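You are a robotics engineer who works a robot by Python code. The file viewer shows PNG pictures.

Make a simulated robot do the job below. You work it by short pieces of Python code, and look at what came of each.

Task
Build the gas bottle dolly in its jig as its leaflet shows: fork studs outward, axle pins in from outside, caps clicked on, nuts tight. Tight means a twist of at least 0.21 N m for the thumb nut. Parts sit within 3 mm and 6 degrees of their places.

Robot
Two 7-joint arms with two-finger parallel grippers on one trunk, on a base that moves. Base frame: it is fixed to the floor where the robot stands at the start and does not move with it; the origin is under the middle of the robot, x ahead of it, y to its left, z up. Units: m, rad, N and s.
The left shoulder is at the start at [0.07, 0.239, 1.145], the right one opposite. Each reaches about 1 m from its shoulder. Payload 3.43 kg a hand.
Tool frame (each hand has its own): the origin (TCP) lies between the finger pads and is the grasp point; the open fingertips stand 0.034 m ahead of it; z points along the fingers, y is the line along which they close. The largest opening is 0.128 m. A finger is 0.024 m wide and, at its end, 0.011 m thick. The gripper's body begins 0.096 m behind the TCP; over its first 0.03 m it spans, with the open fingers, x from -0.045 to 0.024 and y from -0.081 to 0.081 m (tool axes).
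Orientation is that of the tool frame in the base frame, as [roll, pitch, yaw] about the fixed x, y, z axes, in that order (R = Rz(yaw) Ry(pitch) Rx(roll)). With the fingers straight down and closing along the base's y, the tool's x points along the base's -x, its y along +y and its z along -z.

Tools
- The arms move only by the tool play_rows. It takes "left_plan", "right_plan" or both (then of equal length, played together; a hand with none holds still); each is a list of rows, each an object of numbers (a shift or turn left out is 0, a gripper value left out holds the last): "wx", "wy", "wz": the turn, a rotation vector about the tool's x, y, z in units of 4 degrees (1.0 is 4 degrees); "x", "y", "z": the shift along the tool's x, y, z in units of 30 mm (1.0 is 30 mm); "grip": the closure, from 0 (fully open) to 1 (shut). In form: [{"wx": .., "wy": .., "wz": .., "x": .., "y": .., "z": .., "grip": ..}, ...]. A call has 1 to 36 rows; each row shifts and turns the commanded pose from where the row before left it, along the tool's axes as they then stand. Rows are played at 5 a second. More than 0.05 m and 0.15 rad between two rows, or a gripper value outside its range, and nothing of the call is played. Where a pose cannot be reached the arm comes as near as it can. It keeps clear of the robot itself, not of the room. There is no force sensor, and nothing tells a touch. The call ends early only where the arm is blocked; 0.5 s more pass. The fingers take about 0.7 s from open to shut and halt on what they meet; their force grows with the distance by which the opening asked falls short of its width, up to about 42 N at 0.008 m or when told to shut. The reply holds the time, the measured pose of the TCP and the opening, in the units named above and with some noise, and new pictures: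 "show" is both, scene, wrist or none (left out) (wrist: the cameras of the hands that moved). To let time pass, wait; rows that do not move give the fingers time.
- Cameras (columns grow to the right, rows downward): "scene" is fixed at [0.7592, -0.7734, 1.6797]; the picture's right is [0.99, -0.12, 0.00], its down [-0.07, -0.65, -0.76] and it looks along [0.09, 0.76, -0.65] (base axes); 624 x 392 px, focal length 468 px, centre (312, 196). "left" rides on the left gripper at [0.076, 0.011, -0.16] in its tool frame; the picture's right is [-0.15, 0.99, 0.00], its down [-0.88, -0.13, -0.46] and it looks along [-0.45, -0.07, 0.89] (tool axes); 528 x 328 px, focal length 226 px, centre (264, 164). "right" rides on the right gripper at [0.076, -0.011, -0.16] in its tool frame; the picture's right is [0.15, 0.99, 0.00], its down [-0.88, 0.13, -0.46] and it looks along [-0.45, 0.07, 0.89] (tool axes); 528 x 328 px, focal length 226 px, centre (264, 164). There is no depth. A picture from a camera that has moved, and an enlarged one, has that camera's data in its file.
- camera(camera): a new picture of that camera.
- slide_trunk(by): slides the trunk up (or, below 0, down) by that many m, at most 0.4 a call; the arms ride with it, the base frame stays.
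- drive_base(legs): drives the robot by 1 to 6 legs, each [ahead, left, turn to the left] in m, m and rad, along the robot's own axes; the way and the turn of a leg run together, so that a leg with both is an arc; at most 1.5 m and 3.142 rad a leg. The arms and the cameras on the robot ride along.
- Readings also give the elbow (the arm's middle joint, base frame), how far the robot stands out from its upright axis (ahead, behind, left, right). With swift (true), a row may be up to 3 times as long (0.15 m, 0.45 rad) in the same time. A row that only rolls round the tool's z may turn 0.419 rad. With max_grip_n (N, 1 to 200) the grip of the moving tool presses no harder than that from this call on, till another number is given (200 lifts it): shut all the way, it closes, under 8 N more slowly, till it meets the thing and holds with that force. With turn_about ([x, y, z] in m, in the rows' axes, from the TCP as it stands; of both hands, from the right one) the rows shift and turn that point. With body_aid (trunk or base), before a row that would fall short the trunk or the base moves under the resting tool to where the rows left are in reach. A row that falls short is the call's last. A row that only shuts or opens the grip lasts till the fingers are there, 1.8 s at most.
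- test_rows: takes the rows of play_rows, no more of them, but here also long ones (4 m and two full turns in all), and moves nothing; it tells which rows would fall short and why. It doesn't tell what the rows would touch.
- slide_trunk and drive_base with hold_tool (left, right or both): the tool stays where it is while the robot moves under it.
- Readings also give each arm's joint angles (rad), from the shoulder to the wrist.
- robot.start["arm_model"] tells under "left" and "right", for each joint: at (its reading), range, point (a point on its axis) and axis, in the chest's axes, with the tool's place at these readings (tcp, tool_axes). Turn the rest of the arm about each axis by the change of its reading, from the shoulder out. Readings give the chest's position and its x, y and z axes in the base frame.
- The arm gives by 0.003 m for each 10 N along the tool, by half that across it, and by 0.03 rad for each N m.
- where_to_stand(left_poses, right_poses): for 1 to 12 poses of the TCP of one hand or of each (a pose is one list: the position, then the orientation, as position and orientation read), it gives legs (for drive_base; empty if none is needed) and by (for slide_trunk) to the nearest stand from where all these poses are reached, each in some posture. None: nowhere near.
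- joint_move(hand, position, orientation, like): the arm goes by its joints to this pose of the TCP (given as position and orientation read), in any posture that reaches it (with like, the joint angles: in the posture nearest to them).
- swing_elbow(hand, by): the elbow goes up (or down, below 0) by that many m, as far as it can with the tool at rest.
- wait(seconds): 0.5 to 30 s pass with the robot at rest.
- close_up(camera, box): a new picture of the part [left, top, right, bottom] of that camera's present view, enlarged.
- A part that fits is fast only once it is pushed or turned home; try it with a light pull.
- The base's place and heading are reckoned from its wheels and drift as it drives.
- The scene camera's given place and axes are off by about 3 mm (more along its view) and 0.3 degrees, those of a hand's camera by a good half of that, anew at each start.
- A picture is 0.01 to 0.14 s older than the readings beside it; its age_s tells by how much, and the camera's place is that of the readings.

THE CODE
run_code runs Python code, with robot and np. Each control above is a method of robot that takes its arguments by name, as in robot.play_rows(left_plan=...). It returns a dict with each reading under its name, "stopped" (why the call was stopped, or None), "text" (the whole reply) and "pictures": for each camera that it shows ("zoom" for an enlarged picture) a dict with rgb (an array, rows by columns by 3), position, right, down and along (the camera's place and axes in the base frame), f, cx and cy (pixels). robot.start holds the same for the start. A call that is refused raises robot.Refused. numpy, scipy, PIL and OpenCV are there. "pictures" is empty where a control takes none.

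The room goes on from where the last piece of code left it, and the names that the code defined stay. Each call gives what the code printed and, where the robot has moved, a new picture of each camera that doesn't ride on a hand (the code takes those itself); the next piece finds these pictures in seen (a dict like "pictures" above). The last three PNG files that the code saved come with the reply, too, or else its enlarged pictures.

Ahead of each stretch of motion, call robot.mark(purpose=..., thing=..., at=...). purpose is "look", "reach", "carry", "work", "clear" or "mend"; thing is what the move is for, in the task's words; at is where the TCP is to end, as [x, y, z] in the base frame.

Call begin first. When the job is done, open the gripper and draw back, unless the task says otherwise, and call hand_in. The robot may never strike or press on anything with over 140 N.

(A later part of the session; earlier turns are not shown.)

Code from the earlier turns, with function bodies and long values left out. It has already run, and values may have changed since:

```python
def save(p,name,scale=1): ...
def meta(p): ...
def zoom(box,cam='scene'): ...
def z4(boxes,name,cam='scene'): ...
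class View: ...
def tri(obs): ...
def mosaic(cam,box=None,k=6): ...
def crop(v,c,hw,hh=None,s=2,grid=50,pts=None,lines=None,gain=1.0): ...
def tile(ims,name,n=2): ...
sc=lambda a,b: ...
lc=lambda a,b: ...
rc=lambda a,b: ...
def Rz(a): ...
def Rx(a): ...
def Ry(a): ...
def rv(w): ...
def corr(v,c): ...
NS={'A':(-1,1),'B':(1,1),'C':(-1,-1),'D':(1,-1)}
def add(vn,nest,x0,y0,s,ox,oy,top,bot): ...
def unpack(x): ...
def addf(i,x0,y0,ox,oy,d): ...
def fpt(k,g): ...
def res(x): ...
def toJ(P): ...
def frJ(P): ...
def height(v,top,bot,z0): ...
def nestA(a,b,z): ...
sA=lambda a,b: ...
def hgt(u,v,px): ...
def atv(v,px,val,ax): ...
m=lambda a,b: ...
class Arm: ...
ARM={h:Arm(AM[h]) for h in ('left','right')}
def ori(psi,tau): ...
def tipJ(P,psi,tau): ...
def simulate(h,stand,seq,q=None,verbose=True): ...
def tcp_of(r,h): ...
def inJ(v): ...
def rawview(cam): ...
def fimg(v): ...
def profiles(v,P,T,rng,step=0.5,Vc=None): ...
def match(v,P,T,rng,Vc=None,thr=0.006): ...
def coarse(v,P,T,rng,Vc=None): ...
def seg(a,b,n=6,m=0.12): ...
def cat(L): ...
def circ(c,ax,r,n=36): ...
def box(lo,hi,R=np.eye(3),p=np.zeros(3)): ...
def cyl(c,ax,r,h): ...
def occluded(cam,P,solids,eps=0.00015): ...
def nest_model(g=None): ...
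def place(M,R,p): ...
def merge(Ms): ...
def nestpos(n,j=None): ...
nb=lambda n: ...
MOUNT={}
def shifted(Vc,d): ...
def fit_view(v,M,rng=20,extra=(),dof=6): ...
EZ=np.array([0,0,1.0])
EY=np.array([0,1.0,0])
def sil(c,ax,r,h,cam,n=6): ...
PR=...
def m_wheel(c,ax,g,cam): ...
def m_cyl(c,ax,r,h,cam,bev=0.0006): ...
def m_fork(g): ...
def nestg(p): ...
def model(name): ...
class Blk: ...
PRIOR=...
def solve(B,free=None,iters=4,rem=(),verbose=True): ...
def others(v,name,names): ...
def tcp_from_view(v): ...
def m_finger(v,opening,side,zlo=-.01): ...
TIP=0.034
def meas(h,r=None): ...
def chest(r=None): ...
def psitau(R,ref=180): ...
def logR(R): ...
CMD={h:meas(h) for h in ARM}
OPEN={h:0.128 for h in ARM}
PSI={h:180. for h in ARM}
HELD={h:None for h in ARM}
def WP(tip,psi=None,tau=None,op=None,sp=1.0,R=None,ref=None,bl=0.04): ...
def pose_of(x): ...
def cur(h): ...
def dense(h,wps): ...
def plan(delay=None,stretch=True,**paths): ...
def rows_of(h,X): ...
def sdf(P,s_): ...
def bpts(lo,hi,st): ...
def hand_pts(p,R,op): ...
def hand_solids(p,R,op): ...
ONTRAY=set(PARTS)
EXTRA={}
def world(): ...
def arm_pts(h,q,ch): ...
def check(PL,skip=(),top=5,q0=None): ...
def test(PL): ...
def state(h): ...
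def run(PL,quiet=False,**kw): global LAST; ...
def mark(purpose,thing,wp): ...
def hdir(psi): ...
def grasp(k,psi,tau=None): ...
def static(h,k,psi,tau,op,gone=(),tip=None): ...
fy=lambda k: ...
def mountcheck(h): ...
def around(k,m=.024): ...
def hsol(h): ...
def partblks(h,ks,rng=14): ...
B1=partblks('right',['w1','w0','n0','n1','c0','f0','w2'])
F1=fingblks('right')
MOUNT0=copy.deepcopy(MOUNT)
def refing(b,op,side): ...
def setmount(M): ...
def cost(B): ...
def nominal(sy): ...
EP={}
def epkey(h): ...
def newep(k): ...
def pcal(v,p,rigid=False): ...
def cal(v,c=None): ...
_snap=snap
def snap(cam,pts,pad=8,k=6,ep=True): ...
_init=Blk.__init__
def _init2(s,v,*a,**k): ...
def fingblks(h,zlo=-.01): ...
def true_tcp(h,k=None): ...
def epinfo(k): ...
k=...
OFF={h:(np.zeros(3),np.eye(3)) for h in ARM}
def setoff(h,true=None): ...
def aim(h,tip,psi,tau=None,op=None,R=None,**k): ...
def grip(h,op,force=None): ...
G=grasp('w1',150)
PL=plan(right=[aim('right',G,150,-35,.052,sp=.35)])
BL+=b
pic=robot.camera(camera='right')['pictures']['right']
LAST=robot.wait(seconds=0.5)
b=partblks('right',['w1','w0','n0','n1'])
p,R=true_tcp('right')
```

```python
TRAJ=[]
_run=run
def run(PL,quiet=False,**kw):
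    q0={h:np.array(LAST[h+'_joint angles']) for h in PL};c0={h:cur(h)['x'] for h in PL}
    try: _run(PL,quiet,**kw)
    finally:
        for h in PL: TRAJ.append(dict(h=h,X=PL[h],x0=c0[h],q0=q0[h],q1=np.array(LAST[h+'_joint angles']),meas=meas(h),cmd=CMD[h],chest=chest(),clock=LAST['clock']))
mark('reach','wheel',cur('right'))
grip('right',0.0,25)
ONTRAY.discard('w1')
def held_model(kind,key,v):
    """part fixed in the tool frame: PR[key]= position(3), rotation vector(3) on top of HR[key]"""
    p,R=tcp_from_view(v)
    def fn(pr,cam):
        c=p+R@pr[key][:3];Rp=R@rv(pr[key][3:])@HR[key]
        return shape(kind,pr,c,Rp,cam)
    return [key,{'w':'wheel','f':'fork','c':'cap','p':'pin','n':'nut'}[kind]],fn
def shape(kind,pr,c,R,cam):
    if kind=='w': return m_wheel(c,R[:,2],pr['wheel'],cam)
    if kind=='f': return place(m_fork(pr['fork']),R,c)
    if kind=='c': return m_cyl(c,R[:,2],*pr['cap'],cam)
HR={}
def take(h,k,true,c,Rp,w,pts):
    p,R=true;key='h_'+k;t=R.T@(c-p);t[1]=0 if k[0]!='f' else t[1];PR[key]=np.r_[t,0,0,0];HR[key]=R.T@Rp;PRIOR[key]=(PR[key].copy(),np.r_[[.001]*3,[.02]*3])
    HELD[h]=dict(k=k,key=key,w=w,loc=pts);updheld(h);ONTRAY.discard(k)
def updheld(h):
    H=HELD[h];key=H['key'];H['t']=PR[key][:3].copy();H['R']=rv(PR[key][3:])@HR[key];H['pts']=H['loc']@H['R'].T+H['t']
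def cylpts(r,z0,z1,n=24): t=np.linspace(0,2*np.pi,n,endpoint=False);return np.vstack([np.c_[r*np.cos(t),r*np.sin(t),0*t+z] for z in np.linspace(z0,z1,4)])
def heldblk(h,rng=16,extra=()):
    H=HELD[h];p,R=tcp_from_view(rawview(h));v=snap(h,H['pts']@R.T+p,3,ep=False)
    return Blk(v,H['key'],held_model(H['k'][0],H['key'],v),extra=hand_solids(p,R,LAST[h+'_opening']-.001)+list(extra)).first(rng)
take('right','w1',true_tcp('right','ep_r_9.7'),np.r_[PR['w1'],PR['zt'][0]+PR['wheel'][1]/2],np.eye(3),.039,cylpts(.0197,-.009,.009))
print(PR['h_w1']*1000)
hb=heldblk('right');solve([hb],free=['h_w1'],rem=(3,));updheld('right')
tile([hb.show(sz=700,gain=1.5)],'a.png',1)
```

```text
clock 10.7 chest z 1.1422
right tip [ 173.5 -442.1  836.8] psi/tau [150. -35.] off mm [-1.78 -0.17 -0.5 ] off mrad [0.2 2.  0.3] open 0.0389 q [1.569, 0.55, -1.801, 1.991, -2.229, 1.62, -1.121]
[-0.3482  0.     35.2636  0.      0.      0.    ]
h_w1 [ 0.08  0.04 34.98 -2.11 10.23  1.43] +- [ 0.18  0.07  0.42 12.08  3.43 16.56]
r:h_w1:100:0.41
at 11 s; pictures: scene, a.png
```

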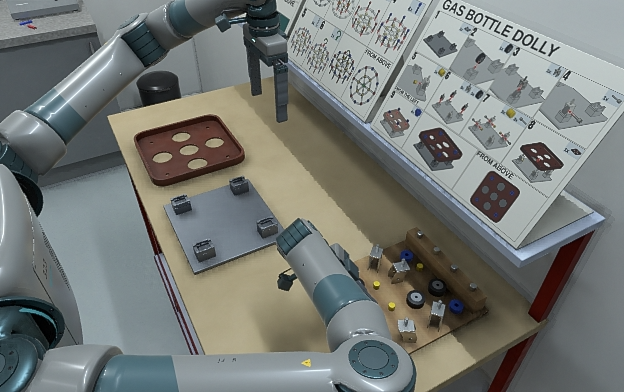

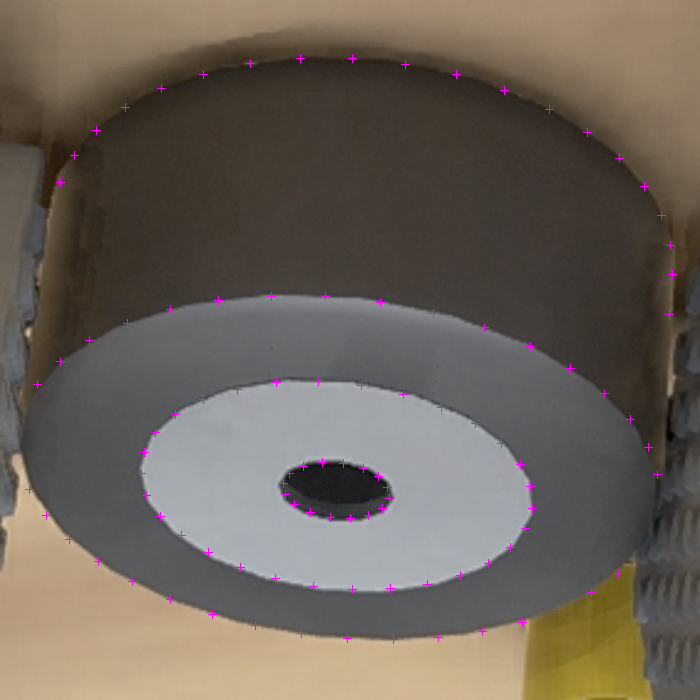

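```python
def align(a,b):
    c=np.cross(a,b);n=np.linalg.norm(c);return np.eye(3) if n<1e-9 else rv(c/n*np.arctan2(n,a@b))
def jigR(): return Rz(PR['jig'][3])
def put_axis(h,c,ax,psi,tau):
    """tip point and R so that the held part's origin is at c with its z along ax"""
    H=HELD[h];R0=jigR()@ori(psi,tau);R=align(R0@H['R'][:,2],np.array(ax,float))@R0;return c-R@H['t']+R[:,2]*TIP,R
def axle(n): return nestpos(n,PR['jig'])+EZ*(PR['nest'][5]+.01396)
def aimR(h,tR,psi,dz=0,d=None,**k): return aim(h,tR[0]+EZ*dz+(0 if d is None else np.array(d)),psi,R=tR[1],**k)
OFF['right']=(np.array([-.001,0,-.001]),np.eye(3))
tR=put_axis('right',axle('C'),-jigR()[:,1],90,55);print(tR[0],psitau(tR[1],90))
c=cur('right')['x']
w=[WP(c[:3]+[0,0,.09],148,-30,sp=.8,bl=.05),aimR('right',tR,90,.085,bl=.04),aimR('right',tR,90,.010,sp=.5)]
PL=plan(right=w);check(PL,skip=['tray']);test(PL)
mark('carry','wheel',aimR('right',tR,90));run(PL)
save(robot.camera(camera='right')['pictures']['right'],'a.png',2)
```

```text
[-0.0821 -0.0987  0.8731] (np.float64(90.00605780803262), np.float64(54.58428523997929))
right rows 21 ikerr 0.0000 margin (0.22, 4, 17) q [ 1.37  0.46 -1.68  2.27 -2.18  0.63  0.43] | C:4.6@20 table:12.8@0 c2:19.2@0 w0:25.5@0 n1:27.4@0
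  between arms 140 mm @10
  test: every row is in reach
clock 15.4 chest z 1.1449
right tip [-82.9 -97.6 882.9] psi/tau [89.7 54.5] off mm [-1.74  1.1  -1.21] off mrad [-0.7 -0.3 -4.6] open 0.0389 q [1.086, 0.447, -1.367, 2.283, -2.103, 0.897, 0.213]
at 15 s; pictures: scene, a.png
```

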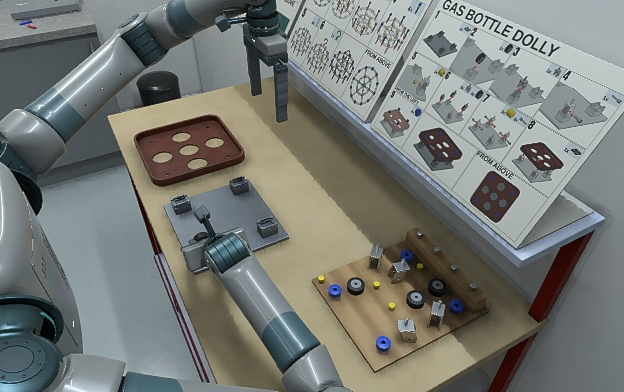

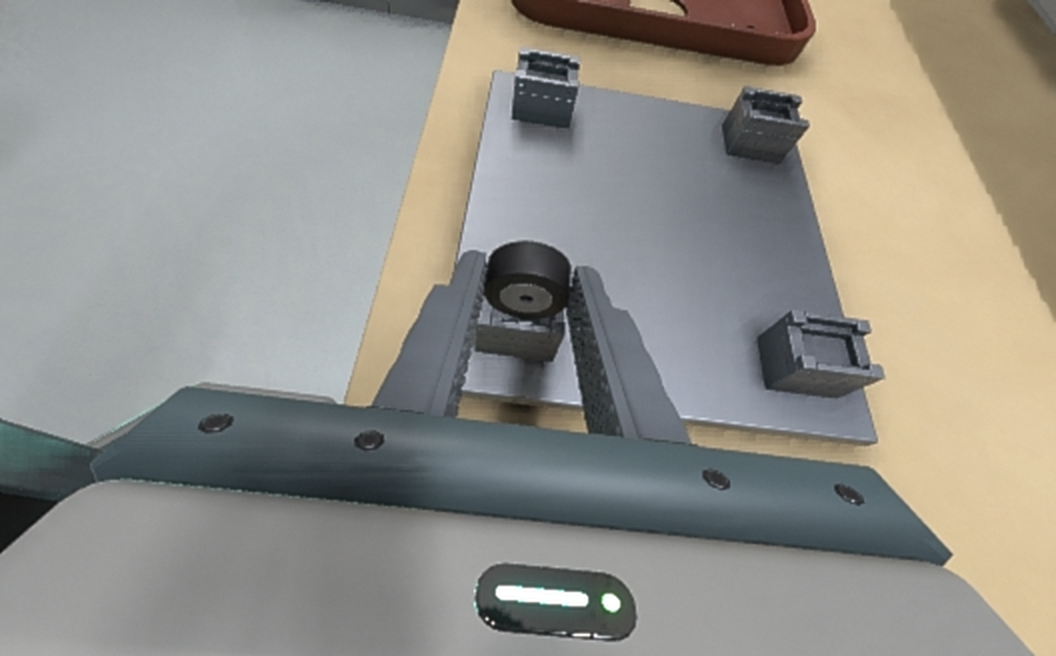

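```python
print(toJ(LAST['right_elbow']))
def heldsol(h):
    if not HELD[h]: return []
    p,R=tcp_from_view(rawview(h)); H=HELD[h]; return shape(H['k'][0],PR,p+R@H['t'],R@H['R'],np.array([0,0,2.]))[1]
def nestblks(h,ns,rng=14,extra=()):
    ex=hsol('left')+hsol('right')+heldsol('left')+heldsol('right')+sum(EXTRA.values(),[])+list(extra);out=[]
    for n in ns:
        pts=[nestpos(n,PR['jig'])+[a*.022,b*.017,c] for a in(-1,1) for b in(-1,1) for c in(0,-.034)]
        out.append(Blk(snap(h,pts,2),n,extra=ex).first(rng))
    return out
def heldpose(h):
    p,R=true_tcp(h);H=HELD[h];return p+R@H['t'],R@H['R']
def inj(d): return np.round(np.asarray(d)@jigR()*1000,2)
b=nestblks('right','ABCD');hb=heldblk('right');print([(x.name,np.round(x.x[:2],1)) for x in b+[hb]])
BL+=b+[hb]
solve(b+[hb],free=[epkey('right'),'h_w1'],rem=(3,));updheld('right');epinfo(epkey('right'))
c,Rp=heldpose('right');print('wheel-axle',inj(c-axle('C')),inj(Rp[:,2]))
solve(BL,iters=3,verbose=False);updheld('right');epinfo(epkey('right'))
for k in('cal_right','jig','zt','nest','wheel','h_w1'): print(k,np.round(PR[k]*1000,2))
c,Rp=heldpose('right');print('wheel-axle',inj(c-axle('C')),inj(Rp[:,2]))
tile([x.show(sz=450,gain=1.7) for x in b+[hb]],'a.png',3)
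```

```text
[-0.0661 -0.6427  0.9665]
[('A', array([-1.5, -7.7])), ('B', array([-2.2, -7.6])), ('C', array([ -3.7, -14.4])), ('D', array([ -4.9, -11.9])), ('h_w1', array([-0.1,  0.4]))]
ep_r_15.4 [ 1.34  1.28 -1.43  0.2   0.91  0.28] +- [0.13 0.1  0.12 0.36 0.46 0.21]
h_w1 [-0.05  0.05 35.15 -1.55 10.42  1.04] +- [ 0.16  0.06  0.39 12.07  3.53 16.56]
r:A:109:0.50 r:B:121:0.33 r:C:64:0.74 r:D:132:0.43 r:h_w1:99:0.44
ep_r_15.4 true-reading [ 0.91 -2.25 -0.5 ] [0.6 0.4 1.6] true-cam [ 1.58 -1.63  0.89] [ 0.3 -0.7 -0.6] true-cmd [-0.82 -1.15 -1.72] [-0.   0.2 -3. ]
wheel-axle [ 0.19 -1.09  9.08] [   -2.34 -1000.      -0.16]
ep_r_15.4 true-reading [ 0.77 -1.31 -0.48] [0.7 0.2 0.9] true-cam [ 1.44 -0.69  0.91] [ 0.4 -0.9 -1.3] true-cmd [-0.97 -0.21 -1.69] [-0.  -0.  -3.7]
cal_right [-0.04  0.69 -0.94  0.45 -1.08  0.39]
jig [  1.32  -2.59 864.51  -6.  ]
zt [826.99]
nest [ 21.77  16.77  14.83   9.65  13.62  -5.57 -11.2  -33.85]
wheel [19.59 18.16 11.97  3.32  0.64]
h_w1 [ 0.03  0.05 34.87 -1.37  9.08  0.92]
wheel-axle [ 0.21 -1.06  9.02] [   -2.2  -1000.       1.15]
at 15 s; pictures: a.png
```

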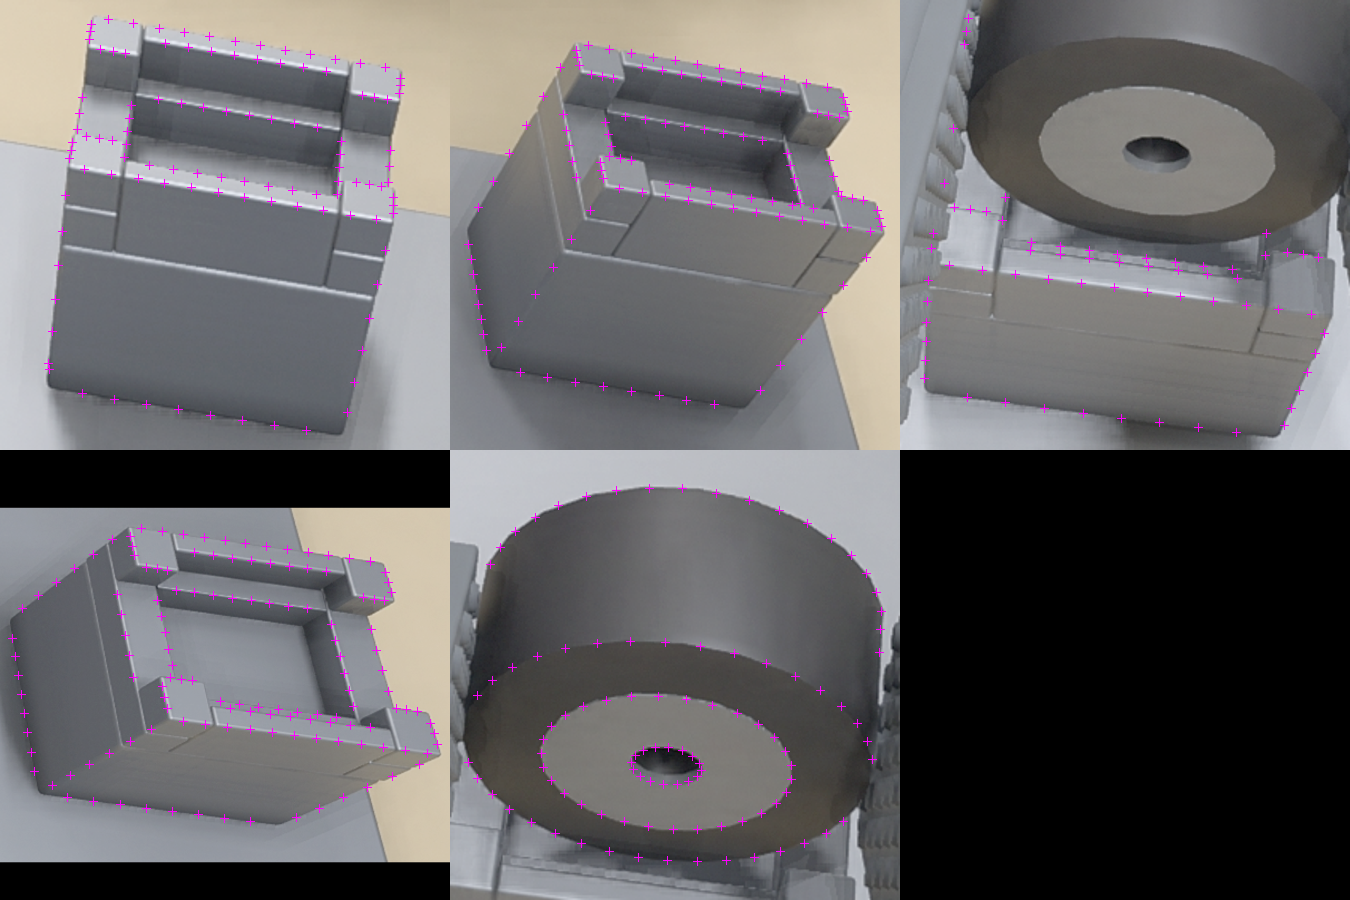

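```python
def nudge(h,d,Rw=None,about=None,op=None,**k):
    """waypoint: present command shifted by d (J frame), turned by Rw about a point"""
    p,R=CMD[h];t=p+R[:,2]*TIP
    if Rw is not None:
        about=t if about is None else about;t=about+Rw@(t-about);R=Rw@R
    return WP(t+np.array(d),R=R,ref=PSI[h],op=op,**k)
def look(h,ns,held=True,rng=12,keep=True):
    b=nestblks(h,ns,rng);fr=[epkey(h)]
    if held and HELD[h]: b.append(heldblk(h));fr.append(HELD[h]['key'])
    solve(b,free=fr,rem=(3,),verbose=False)
    if HELD[h]: updheld(h)
    print(' '.join('%s:%d:%.2f'%(x.name,len(x.idx),np.median(np.abs(x.err(PR)))) for x in b));epinfo(epkey(h))
    if HELD[h]: print(HELD[h]['key'],np.round(PR[HELD[h]['key']]*1000,2))
    return b
d=axle('C')+EZ*.0065-c
run(plan(right=[nudge('right',d,sp=.3)]))
b=look('right','ABCD');c,Rp=heldpose('right');print('wheel-axle',inj(c-axle('C')),inj(Rp[:,2]))
tile([x.show(sz=450,gain=1.7) for x in b[2:3]],'a.png',3)
```

```text
clock 16.0 chest z 1.1448
right tip [-82.9 -96.8 882.3] psi/tau [89.9 54.5] off mm [-1.56  0.84  0.68] off mrad [-1.7  1.5 -1.2] open 0.0389 q [1.084, 0.445, -1.368, 2.279, -2.105, 0.897, 0.209]
A:108:0.39 B:122:0.42 C:58:0.54 D:133:0.37 h_w1:98:0.40
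ep_r_16.0 true-reading [ 1.01 -1.5  -1.69] [ 0.6 -0.8 -2.7] true-cam [-0.44 -0.5  -0.19] [-0.3 -0.1 -0.9] true-cmd [-0.55 -0.67 -1.01] [-1.1  0.7 -3.8]
h_w1 [ 0.02  0.05 34.93 -1.11  8.64  0.74]
wheel-axle [ 0.42 -0.42  7.14] [  -2.   -999.99    2.69]
at 16 s; pictures: scene, a.png
```

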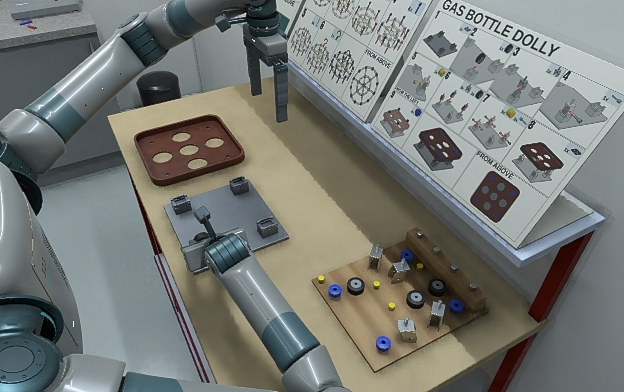

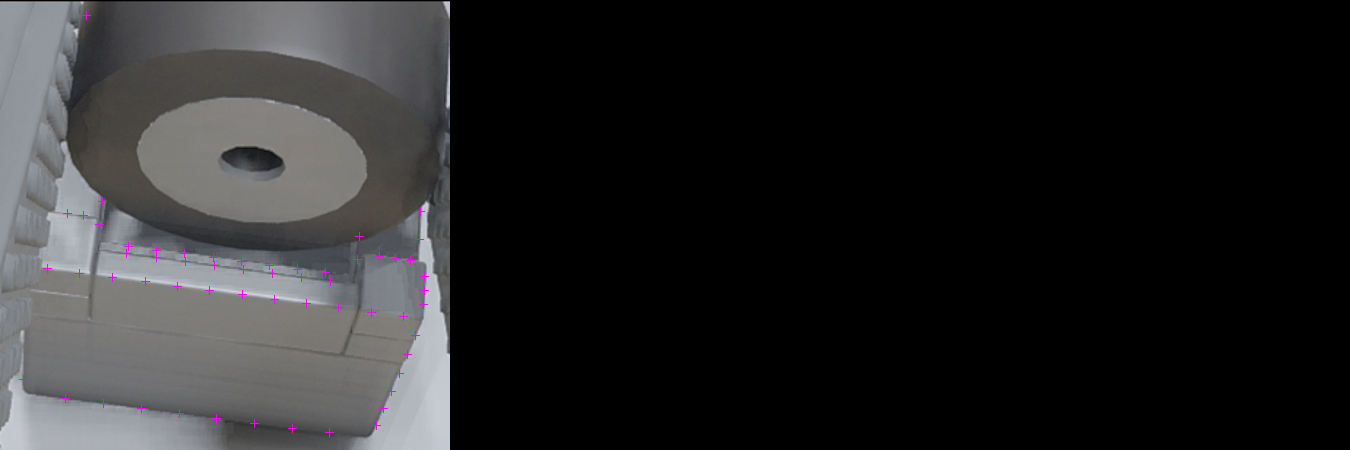

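```python
d=axle('C')+EZ*.0003-c
run(plan(right=[nudge('right',d*[1,1,.2],sp=.12,bl=.001),nudge('right',d,sp=.12)]))
b=look('right','ABCD');c,Rp=heldpose('right');print('wheel-axle',inj(c-axle('C')),inj(Rp[:,2]))
tile([x.show(sz=550,gain=1.7) for x in b[2:3]+b[4:]],'a.png',2)
```

```text
clock 16.8 chest z 1.1449
right tip [-81.4 -96.9 875.1] psi/tau [89.9 54.5] off mm [0.31 0.27 0.31] off mrad [-1.7  1.5 -1.2] open 0.0389 q [1.073, 0.445, -1.374, 2.272, -2.114, 0.892, 0.202]
A:108:0.46 B:121:0.42 C:56:0.65 D:132:0.36 h_w1:98:0.46
ep_r_16.8 true-reading [-0.28 -0.55 -0.17] [ 0.7 -0.3 -2.5] true-cam [-0.33 -1.25 -0.72] [-0.7 -0.4  0.5] true-cmd [ 0.03 -0.28  0.14] [-0.9  1.2 -3.7]
h_w1 [ 0.    0.07 34.92 -2.44  7.63  1.67]
wheel-axle [0.59 0.38 1.44] [  -3.49 -999.99    3.53]
at 17 s; pictures: scene, a.png
```

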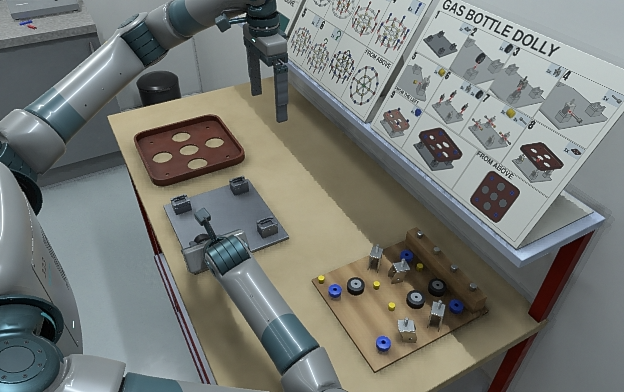

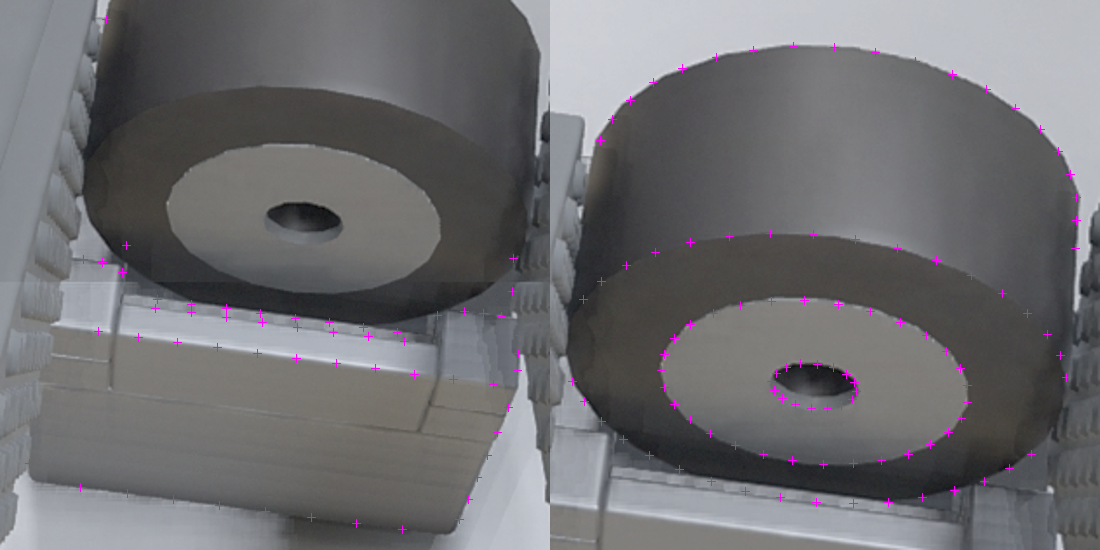

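```python
def release_rows(h,op,pre=None):
    x=cur(h)['x'];X=[]
    if pre is not None: x=pre['x'];X.append(np.r_[x,OPEN[h]])
    X.append(np.r_[x,op]);return np.array(X)
def plan_after(first,delay=None,stretch=True,**paths):
    """rows `first` (dict), then paths, as one plan"""
    sv=(dict(CMD),dict(OPEN),dict(PSI))
    for h,X in first.items(): CMD[h]=pose_of(X[-1]);OPEN[h]=X[-1][8];PSI[h]=X[-1][3]
    try: PL=plan(delay=delay,stretch=stretch,**paths)
    finally: CMD.update(sv[0]);OPEN.update(sv[1]);PSI.update(sv[2])
    n=len(next(iter(first.values())))
    return {h:np.vstack([first[h] if h in first else np.tile(np.r_[cur(h)['x'],OPEN[h]],(n,1)),X]) for h,X in PL.items()}
def grasp(k,psi,tau=None,_g=grasp):
    if k[0]!='f': return _g(k,psi,tau)
    return np.r_[PR[k][:2],0]+hdir(np.degrees(PR[k][2]))*.006+EZ*(PR['zt'][0]+.019)
def back(h,d,up=0): return -CMD[h][1][:,2]*d+EZ*up
mark('clear','wheel',nudge('right',back('right',.03,.02)))
run({'right':release_rows('right',.054,nudge('right',[0,0,-.0012]))});HELD['right']=None
EXTRA['wC']=[cyl(axle('C'),EY,.0197,.018)]
OFF['right']=(np.array([-.001,0,-.001]),np.eye(3))
ps=fy('f2');G=grasp('f2',ps,0)
w=[nudge('right',back('right',.04,.04),sp=.7,bl=.03),aim('right',G+[-.02,.03,.11],ps,3,.042,bl=.05),aim('right',G+[0,0,.035],ps,0,.042,sp=.6)]
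PL=plan(right=w);check(PL);test(PL)
mark('reach','fork',WP(G,ps,0));run(PL)
save(robot.camera(camera='right')['pictures']['right'],'a.png',2)
```

```text
clock 17.5 chest z 1.1449
right tip [-81.4 -96.  872.5] psi/tau [89.8 54.4] off mm [ 0.33  1.22 -1.04] off mrad [-3.7  1.5 -3.2] open 0.0541 q [1.068, 0.443, -1.377, 2.269, -2.115, 0.89, 0.201]
right rows 17 ikerr 0.0000 margin (0.26, 4, 3) q [ 1.52  0.65 -1.47  1.42 -1.62  1.63 -1.82] | wC:6.8@0 C:7.3@0 f2:15.2@15 shelf:15.2@14 f3:39.0@16
  between arms 191 mm @5
  test: every row is in reach
clock 21.5 chest z 1.1423
right tip [ 204.4 -513.4  882.3] psi/tau [148.3   0.1] off mm [-1.65 -0.56  0.31] off mrad [-0.3  2.5  0.2] open 0.0424 q [1.529, 0.656, -1.464, 1.445, -1.614, 1.646, -1.808]
at 22 s; pictures: scene, a.png
```

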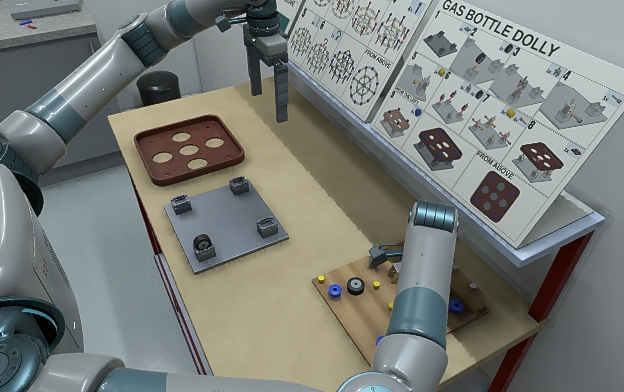

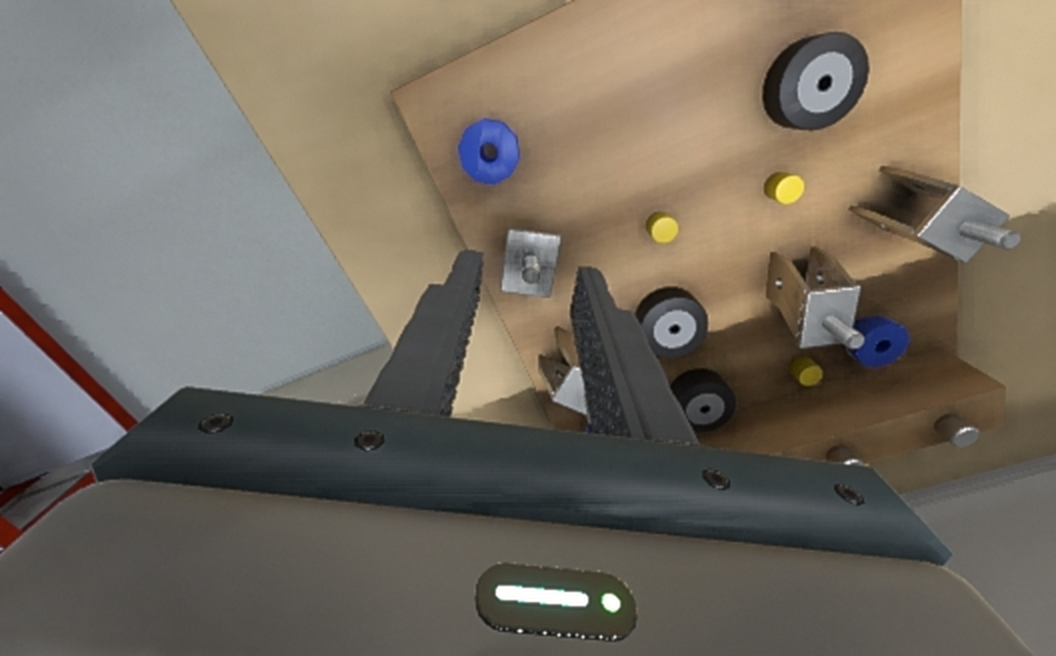

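```python
def seat_model(kind,key,n,flip=False):
    def fn(pr,cam):
        j=pr['jig'];Rj=Rz(j[3]);c=nestpos(n,j)+EZ*(pr['nest'][5]+(.01396 if kind!='f' else 0))+Rj@pr[key][:3]
        R0=(Rz(np.pi) if NS[n][0]<0 else np.eye(3)) if kind=='f' else Rx(-np.pi/2*NS[n][1]*(1 if kind!='c' else -1))
        return shape(kind,pr,c,Rj@rv(pr[key][3:])@R0,cam)
    return [key,'jig','nest',{'w':'wheel','f':'fork','c':'cap','p':'pin'}[kind]],fn
def nestsol(n): return model(n)[1](PR,None)[1]
def seatblk(cam,kind,n,rng=10,extra=(),init=None):
    key=kind+n
    if key not in PR: PR[key]=np.zeros(6) if init is None else np.array(init,float);PRIOR[key]=(PR[key].copy(),np.r_[[.002]*3,[.03]*3])
    m=seat_model(kind,key,n);P=m[1](PR,cal(rawview(cam)).pos)[0][0]
    ex=nestsol(n)+sum([v for k,v in EXTRA.items() if k!=key],[])+hsol('left')+hsol('right')+heldsol('left')+heldsol('right')+list(extra)
    return Blk(snap(cam,P,3),key,m,extra=ex).first(rng)
sb=seatblk('scene','w','C');solve([sb],free=['wC'],rem=(3,))
b=partblks('right',['f2','n1','c2','c1','w0','w2','f1','f0','p0','c3']);print([(x.name,np.round(x.x[:2],1)) for x in b]);BL+=b
solve(b,free=[epkey('right')],rem=(3,));solve(BL,iters=3,verbose=False);epinfo(epkey('right'))
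for k in('cal_right','jig','zt','f2','fork'): print(k,np.round(PR[k]*1000,2))
tile([x.show(sz=400,gain=1.5) for x in [sb]+b[:1]+b[6:]],'a.png',3)
```

```text
wC [-0.71  0.43  0.47  9.56 -0.   -0.42] +- [ 0.26  1.31  1.31 11.56 30.   11.01]
s:wC:108:0.24
[('f2', array([ 0.1, -4. ])), ('n1', array([-3. , -4.2])), ('c2', array([-0.7, -3. ])), ('c1', array([ 0.3, -3.6])), ('w0', array([-1. , -4.5])), ('w2', array([-0.7, -2.7])), ('f1', array([-0.1, -3.1])), ('f0', array([-0.2, -4.2])), ('p0', array([ 2.4, -2.2])), ('c3', array([-0.2, -1.2]))]
ep_r_21.5 [-0.66  0.28  0.31  1.63  1.99  1.48] +- [0.13 0.1  0.1  0.42 0.52 0.21]
r:f2:56:0.83 r:n1:24:0.50 r:c2:48:0.39 r:c1:50:0.63 r:w0:118:0.96 r:w2:95:0.49 r:f1:106:0.29 r:f0:110:0.33 r:p0:48:0.81 r:c3:48:0.58
ep_r_21.5 true-reading [ 0.64  0.04 -0.4 ] [ 1.6  0.9 -0. ] true-cam [-0.16 -0.15 -0.29] [ 2.5 -0.1 -0.3] true-cmd [-1.01 -0.52 -0.09] [1.3 3.4 0.2]
cal_right [-0.11  0.8  -0.94  1.04 -0.75  0.45]
jig [  1.16  -2.55 864.59  -5.95]
zt [827.06]
f2 [ 209.96 -515.85 2594.16]
fork [-5.65 25.73 12.72 41.55 11.98 63.91 13.96  9.83 13.97 17.07  3.23  3.13]
at 22 s; pictures: a.png
```

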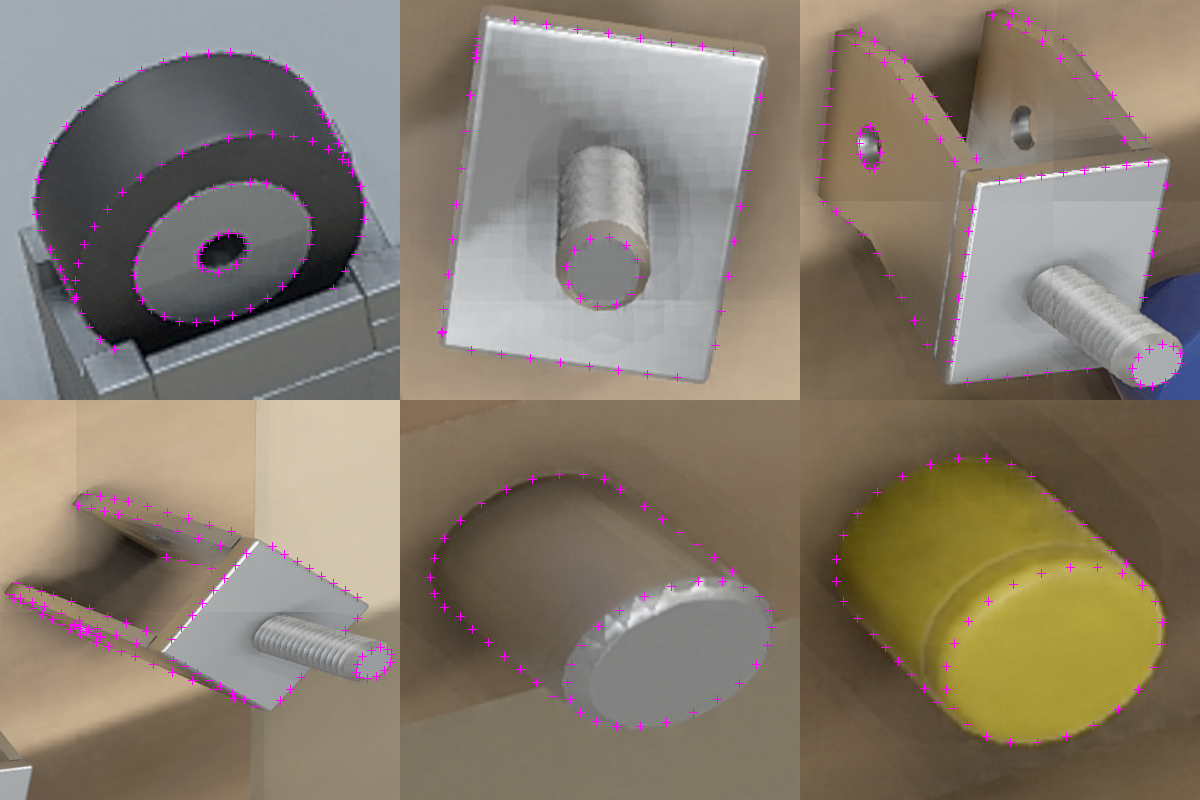

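```python
_mf=m_fork
def m_fork(g):
    E,S=_mf(g);t0,t1,w,H,sx,sH,fl,wi,hz,kz,hr,tt=g
    return cat([E,seg([t1,-w,H-tt],[t1,w,H-tt],8),seg([t0,-wi,H-tt],[t0,wi,H-tt],6)]),S
setoff('right');ps=fy('f2');G=grasp('f2',ps,0)
PL=plan(right=[aim('right',G,ps,0,.040,sp=.35)]);check(PL);run(PL)
def tiperr(h,G,ks):
    b=partblks(h,ks);solve(b,free=[epkey(h)],rem=(3,),verbose=False);epinfo(epkey(h));p,R=true_tcp(h);print('tip err (tool axes)',np.round(R.T@(p+R[:,2]*TIP-G)*1000,2),'world',np.round((p+R[:,2]*TIP-G)*1000,2));return b
b=tiperr('right',G,['f2','n1','c2','c1','f1'])
```

```text
right offset [-1.01 -0.52 -0.09] [1.3 3.4 0.2]
right rows 4 ikerr 0.0000 margin (0.42, 6, 3) q [ 1.48  0.65 -1.49  1.43 -1.65  1.59 -1.82] | f2:6.3@3 tray:19.0@3 n1:23.3@3 table:25.0@3 shelf:33.0@2
  between arms 342 mm @0
clock 22.8 chest z 1.1423
right tip [ 203.7 -512.9  846.2] psi/tau [148.3   0. ] off mm [-2.17 -0.72  0.05] off mrad [-0.   4.3 -5.3] open 0.0403 q [1.48, 0.66, -1.478, 1.452, -1.648, 1.597, -1.805]
ep_r_22.8 true-reading [-0.48  0.11  0.3 ] [1.7 0.7 0.3] true-cam [-1.4   1.38 -0.65] [1.1 0.5 1.1] true-cmd [-2.65 -0.61  0.35] [ 1.7  4.9 -5.1]
tip err (tool axes) [ 1.36 -0.94 -0.44] world [-1.65 -0.09  0.44]
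at 23 s; pictures: scene, 453_zoom.png, 454_zoom.png, 455_zoom.png
```

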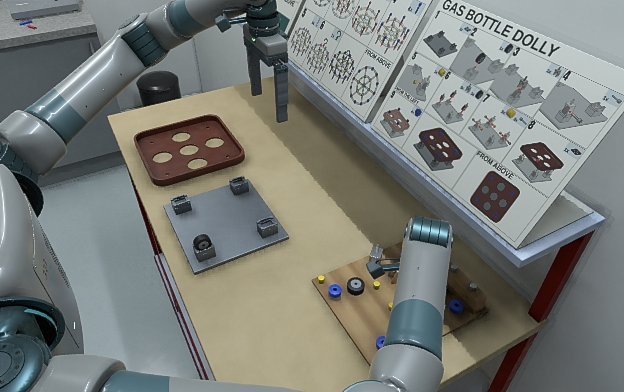

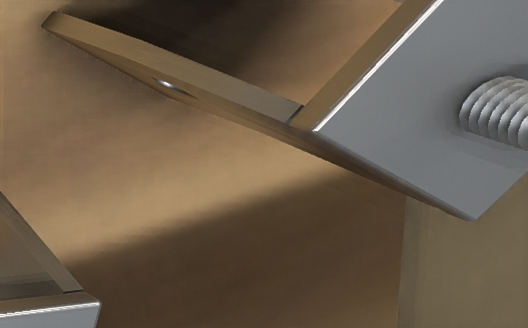

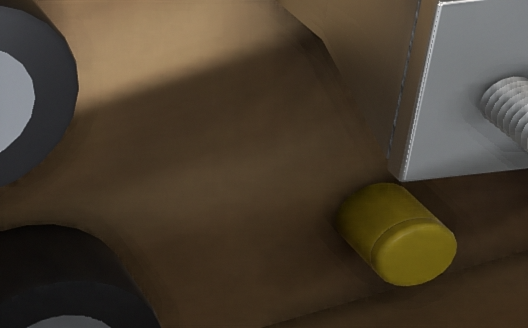

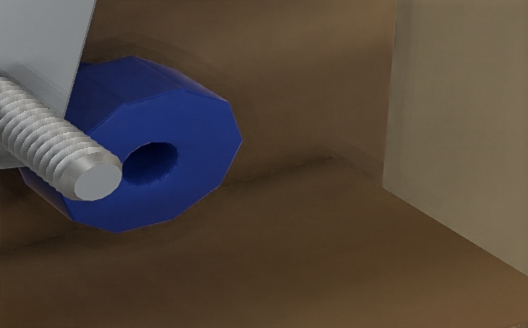

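```python
grip('right',0.0,30)
ONTRAY.discard('f2')
b=partblks('right',['n1','c2','c1','f1','w2']);solve(b,free=[epkey('right')],rem=(3,),verbose=False);epinfo(epkey('right'))
FPTS=np.vstack([bpts([-.014,-.0127,0],[.014,-.0098,.017],.004),bpts([-.014,.0098,0],[.014,.0127,.017],.004),bpts([-.0057,-.0127,.0385],[.0257,.0127,.0415],.006),[[.012,0,.064]]])
def takefork(h,k):
    p,R=true_tcp(h);c=np.r_[PR[k][:2],PR['zt'][0]];c=c-R[:,1]*((c-p)@R[:,1]);Rp=Rz(PR[k][2]);y=R[:,1]*np.sign(R[:,1]@Rp[:,1]);Rp=align(Rp[:,1],y)@Rp
    take(h,k,(p,R),c,Rp,.0254,FPTS);key='h_'+k
    PRIOR[key]=(PR[key].copy(),np.array([.0007,.0003,.0003,.004,.004,.004]));print(PR[key]*1000)
takefork('right','f2')
hb=heldblk('right');solve([hb],free=['h_f2'],rem=(3,));updheld('right')
def put_pose(h,c,Rp):
    H=HELD[h];R=Rp@H['R'].T;return c-R@H['t']+R[:,2]*TIP,R
def forkseat(n): return nestpos(n,PR['jig'])+EZ*PR['nest'][5],jigR()@(Rz(np.pi) if NS[n][0]<0 else np.eye(3))
tR=put_pose('right',*forkseat('C'));print(tR[0],psitau(tR[1]))
OFF['right']=(np.array([-.001,0,-.001]),np.eye(3))
c=cur('right')['x']
w=[WP(c[:3]+[-.003,0,.07],c[3],0,sp=.8,bl=.04),aimR('right',tR,180,.085,bl=.04),aimR('right',tR,180,.036,sp=.5)]
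PL=plan(right=w);check(PL,skip=['tray']);test(PL)
tile([hb.show(sz=600,gain=1.3)],'a.png',1)
```

```text
clock 24.1 chest z 1.1423
right tip [ 202.2 -512.4  846.5] psi/tau [148.4  -0.2] off mm [-3.66 -0.23  0.35] off mrad [-1.3  0.3 -3.4] open 0.0249 q [1.48, 0.66, -1.48, 1.457, -1.653, 1.597, -1.801]
ep_r_24.1 true-reading [ 0.94 -0.24 -0.78] [-0.1 -1.  -1.4] true-cam [0.13 0.22 0.4 ] [ 0.6 -3.7  0.2] true-cmd [-2.72 -0.46 -0.43] [-1.4 -0.6 -4.8]
[-7.3985 -0.     52.7003  0.      0.      0.    ]
h_f2 [-7.   -0.05 52.78 -0.11  0.71  0.04] +- [0.14 0.09 0.23 1.59 2.21 3.1 ]
r:h_f2:44:0.46
[-0.0895 -0.097   0.8778] (np.float64(179.66165032958662), np.float64(-0.3195755476517096))
right rows 18 ikerr 0.0000 margin (0.25, 6, 13) q [ 1.55 -0.1  -1.44  1.86 -1.55  1.71 -1.18] | wC:3.5@17 table:12.8@0 shelf:18.3@2 n1:23.9@0 f3:27.8@0
  between arms 103 mm @15
  test: every row is in reach
at 24 s; pictures: scene, a.png
```

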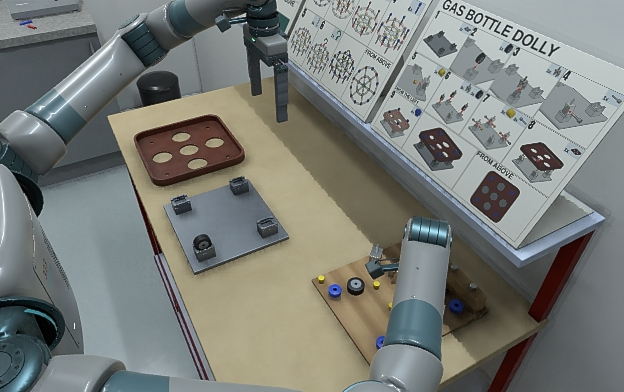

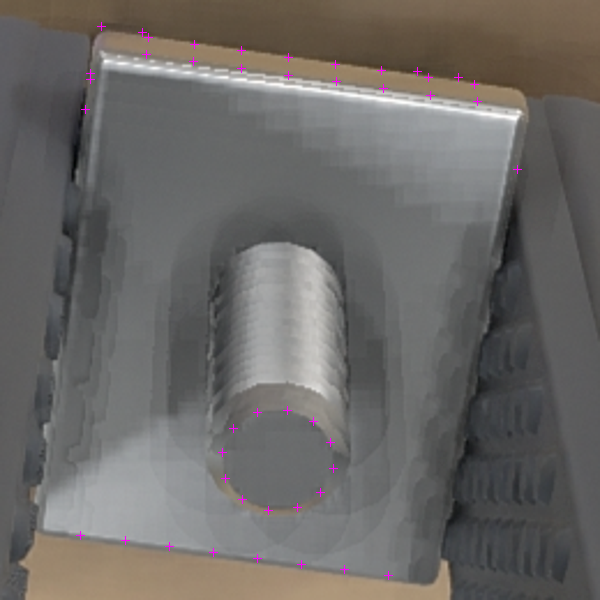

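```python
mark('carry','fork',aimR('right',tR,180));run(PL)
b=look('right','ABCD');c,Rp=heldpose('right');cs,Rs=forkseat('C');print('fork-seat',inj(c-cs),inj(logR(Rp@Rs.T)))
save(robot.camera(camera='right')['pictures']['right'],'a.png',2)
tile([x.show(sz=450,gain=1.5) for x in b],'b.png',3)
```

```text
clock 28.3 chest z 1.1447
right tip [-88.5 -95.9 914.6] psi/tau [179.6  -0.2] off mm [-0.02  1.06 -0.16] off mrad [ 1.7  2.6 -0.9] open 0.0249 q [1.599, -0.091, -1.478, 1.878, -1.527, 1.649, -1.168]
A:126:0.51 B:8:0.13 C:61:0.48 D:8:0.26 h_f2:44:0.31
ep_r_28.3 true-reading [-0.05 -0.07 -0.89] [ 3.8  0.3 -1.1] true-cam [-0.7   1.27 -1.42] [ 4.2  1.4 -0.5] true-cmd [-0.06  0.99 -1.05] [ 5.5  2.8 -1.9]
h_f2 [-6.85 -0.08 52.58  0.23  1.26  0.54]
fork-seat [ 0.73  1.07 36.13] [ 5.19  3.42 -2.43]
at 28 s; pictures: scene, a.png, b.png
```

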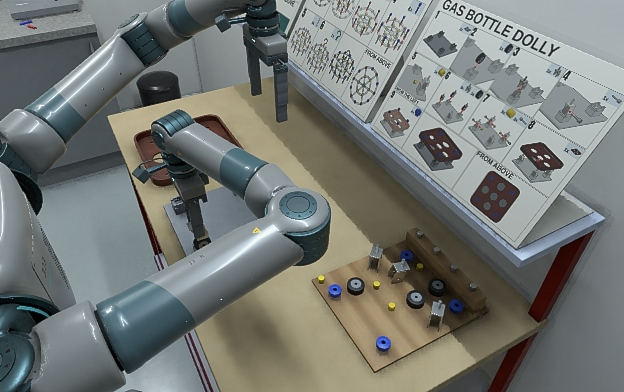

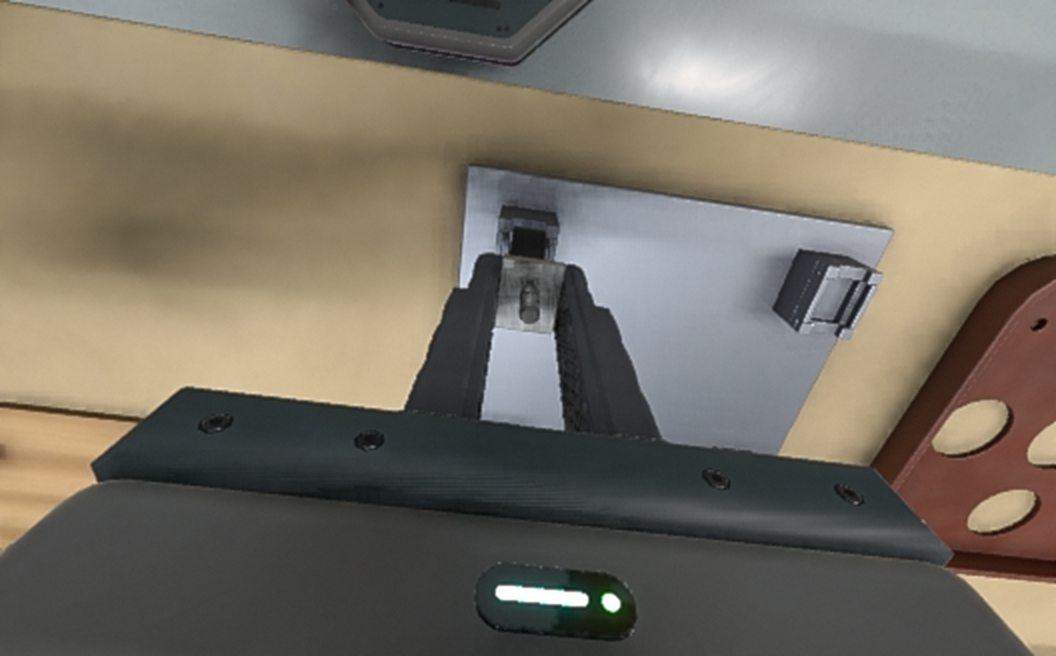

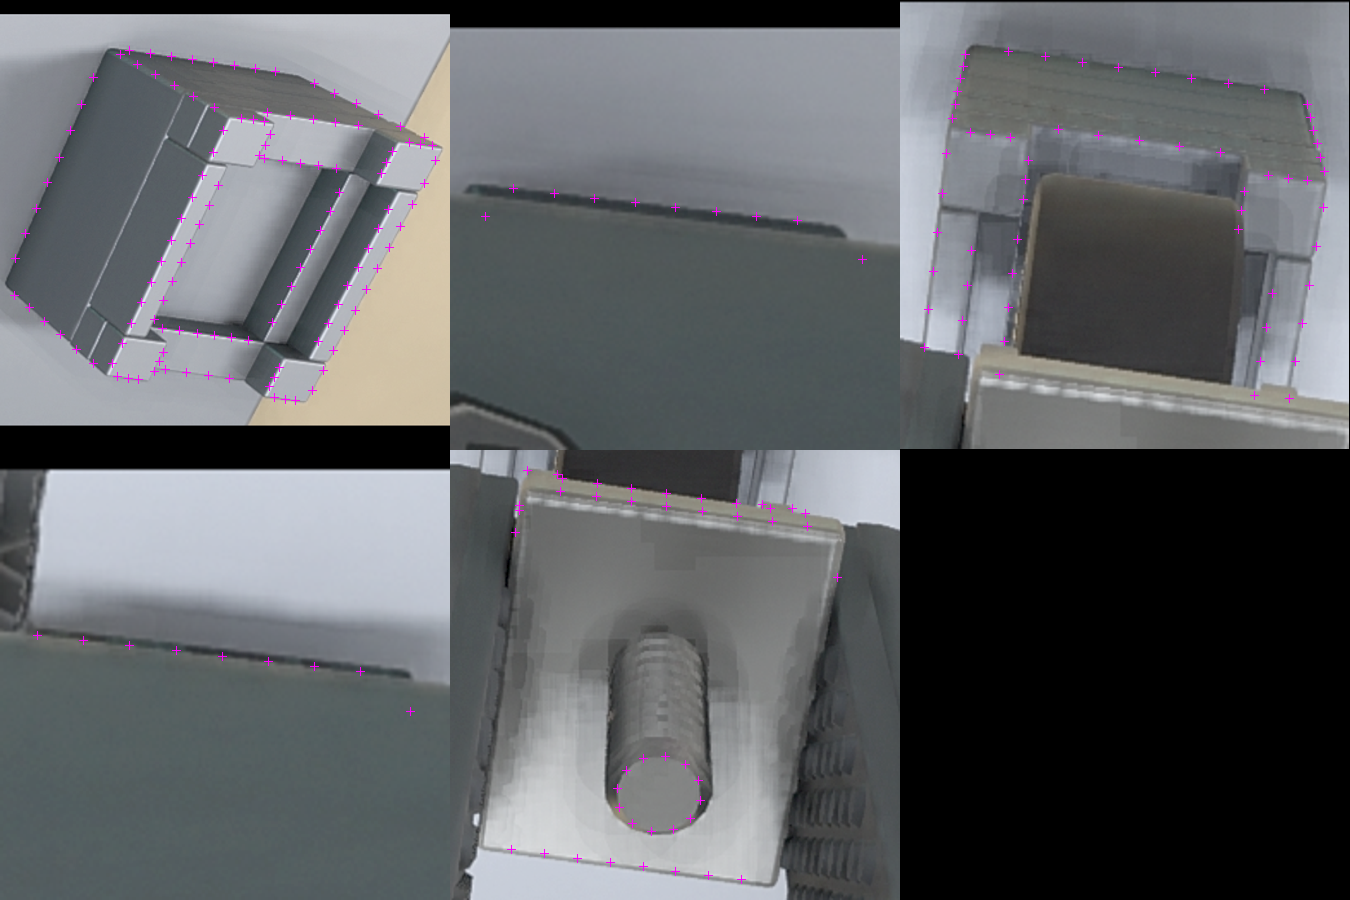

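```python
def crossblk(cam,h,rng=12,extra=()):
    """camera `cam` sees the part held by hand h"""
    H=HELD[h];k=epkey(h);v0=EP[k]['v'];key=H['key'];kind=H['k'][0]
    def fn(pr,c):
        p,R=tcp_from_view(corr(v0,pr[k]));return shape(kind,pr,p+R@pr[key][:3],R@rv(pr[key][3:])@HR[key],c)
    p,R=true_tcp(h);v=snap(cam,H['pts']@R.T+p,4)
    ex=hand_solids(p,R,LAST[h+'_opening']-.001)+hsol('left' if h=='right' else 'right')+sum([nestsol(n) for n in NS],[])+sum(EXTRA.values(),[])+list(extra)
    return Blk(v,key,([k,key],fn),extra=ex).first(rng)
xb=crossblk('scene','right');print(xb.x)
solve(b+[xb],free=[epkey('right'),'h_f2'],rem=(3,));updheld('right');c,Rp=heldpose('right');print('fork-seat',inj(c-cs),inj(logR(Rp@Rs.T)))
im=xb.show(sz=600,gain=1.5)
d=cs-c;Rw=Rs@Rp.T
PL=plan(right=[nudge('right',d*[1,1,0]-EZ*.002,Rw,c,sp=.1,bl=.001),nudge('right',d+EZ*.009,Rw,c,sp=.25)]);print(len(PL['right']));run(PL)
b=look('right','AC');xb=crossblk('scene','right');c,Rp=heldpose('right');print('fork-seat',inj(c-cs),inj(logR(Rp@Rs.T)),xb.x)
tile([im,xb.show(sz=600,gain=1.5),b[1].show(sz=600,gain=1.5)],'a.png',3)
```

```text
[-0.5278 -2.527   0.0168  0.    ]
ep_r_28.3 [ 0.8  -0.61  0.81  1.83  2.61  2.61] +- [0.18 0.15 0.14 0.5  0.69 0.25]
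h_f2 [-6.97  0.01 52.26 -0.68 -4.02 -2.32] +- [0.11 0.09 0.17 1.6  2.12 2.8 ]
r:A:126:0.45 r:B:8:0.13 r:C:59:0.60 r:D:8:0.33 r:h_f2:44:0.36 s:h_f2:48:0.86
fork-seat [ 0.81  1.17 36.72] [ 5.09 -0.94 -0.18]
4
clock 29.9 chest z 1.1446
right tip [-91.3 -97.1 887.9] psi/tau [179.6  -0.2] off mm [-1.96  0.92  0.86] off mrad [-0.4  1.6 -2.1] open 0.0249 q [1.562, -0.089, -1.52, 1.885, -1.569, 1.628, -1.162]
A:126:0.38 C:45:0.52 h_f2:44:0.51
ep_r_29.9 true-reading [ 0.52 -0.12 -0.44] [ 1.5 -1.3 -0.5] true-cam [-1.41  1.38  0.04] [ 0.2 -0.9 -1.6] true-cmd [-1.45  0.8   0.41] [ 1.1  0.3 -2.6]
h_f2 [-7.03 -0.13 52.26  4.57 -3.16 -1.05]
fork-seat [-1.24 -0.44 10.21] [-8.69 -2.57 -1.32] [ 0.7051 -1.252   0.0195  0.    ]
at 30 s; pictures: scene, a.png
```

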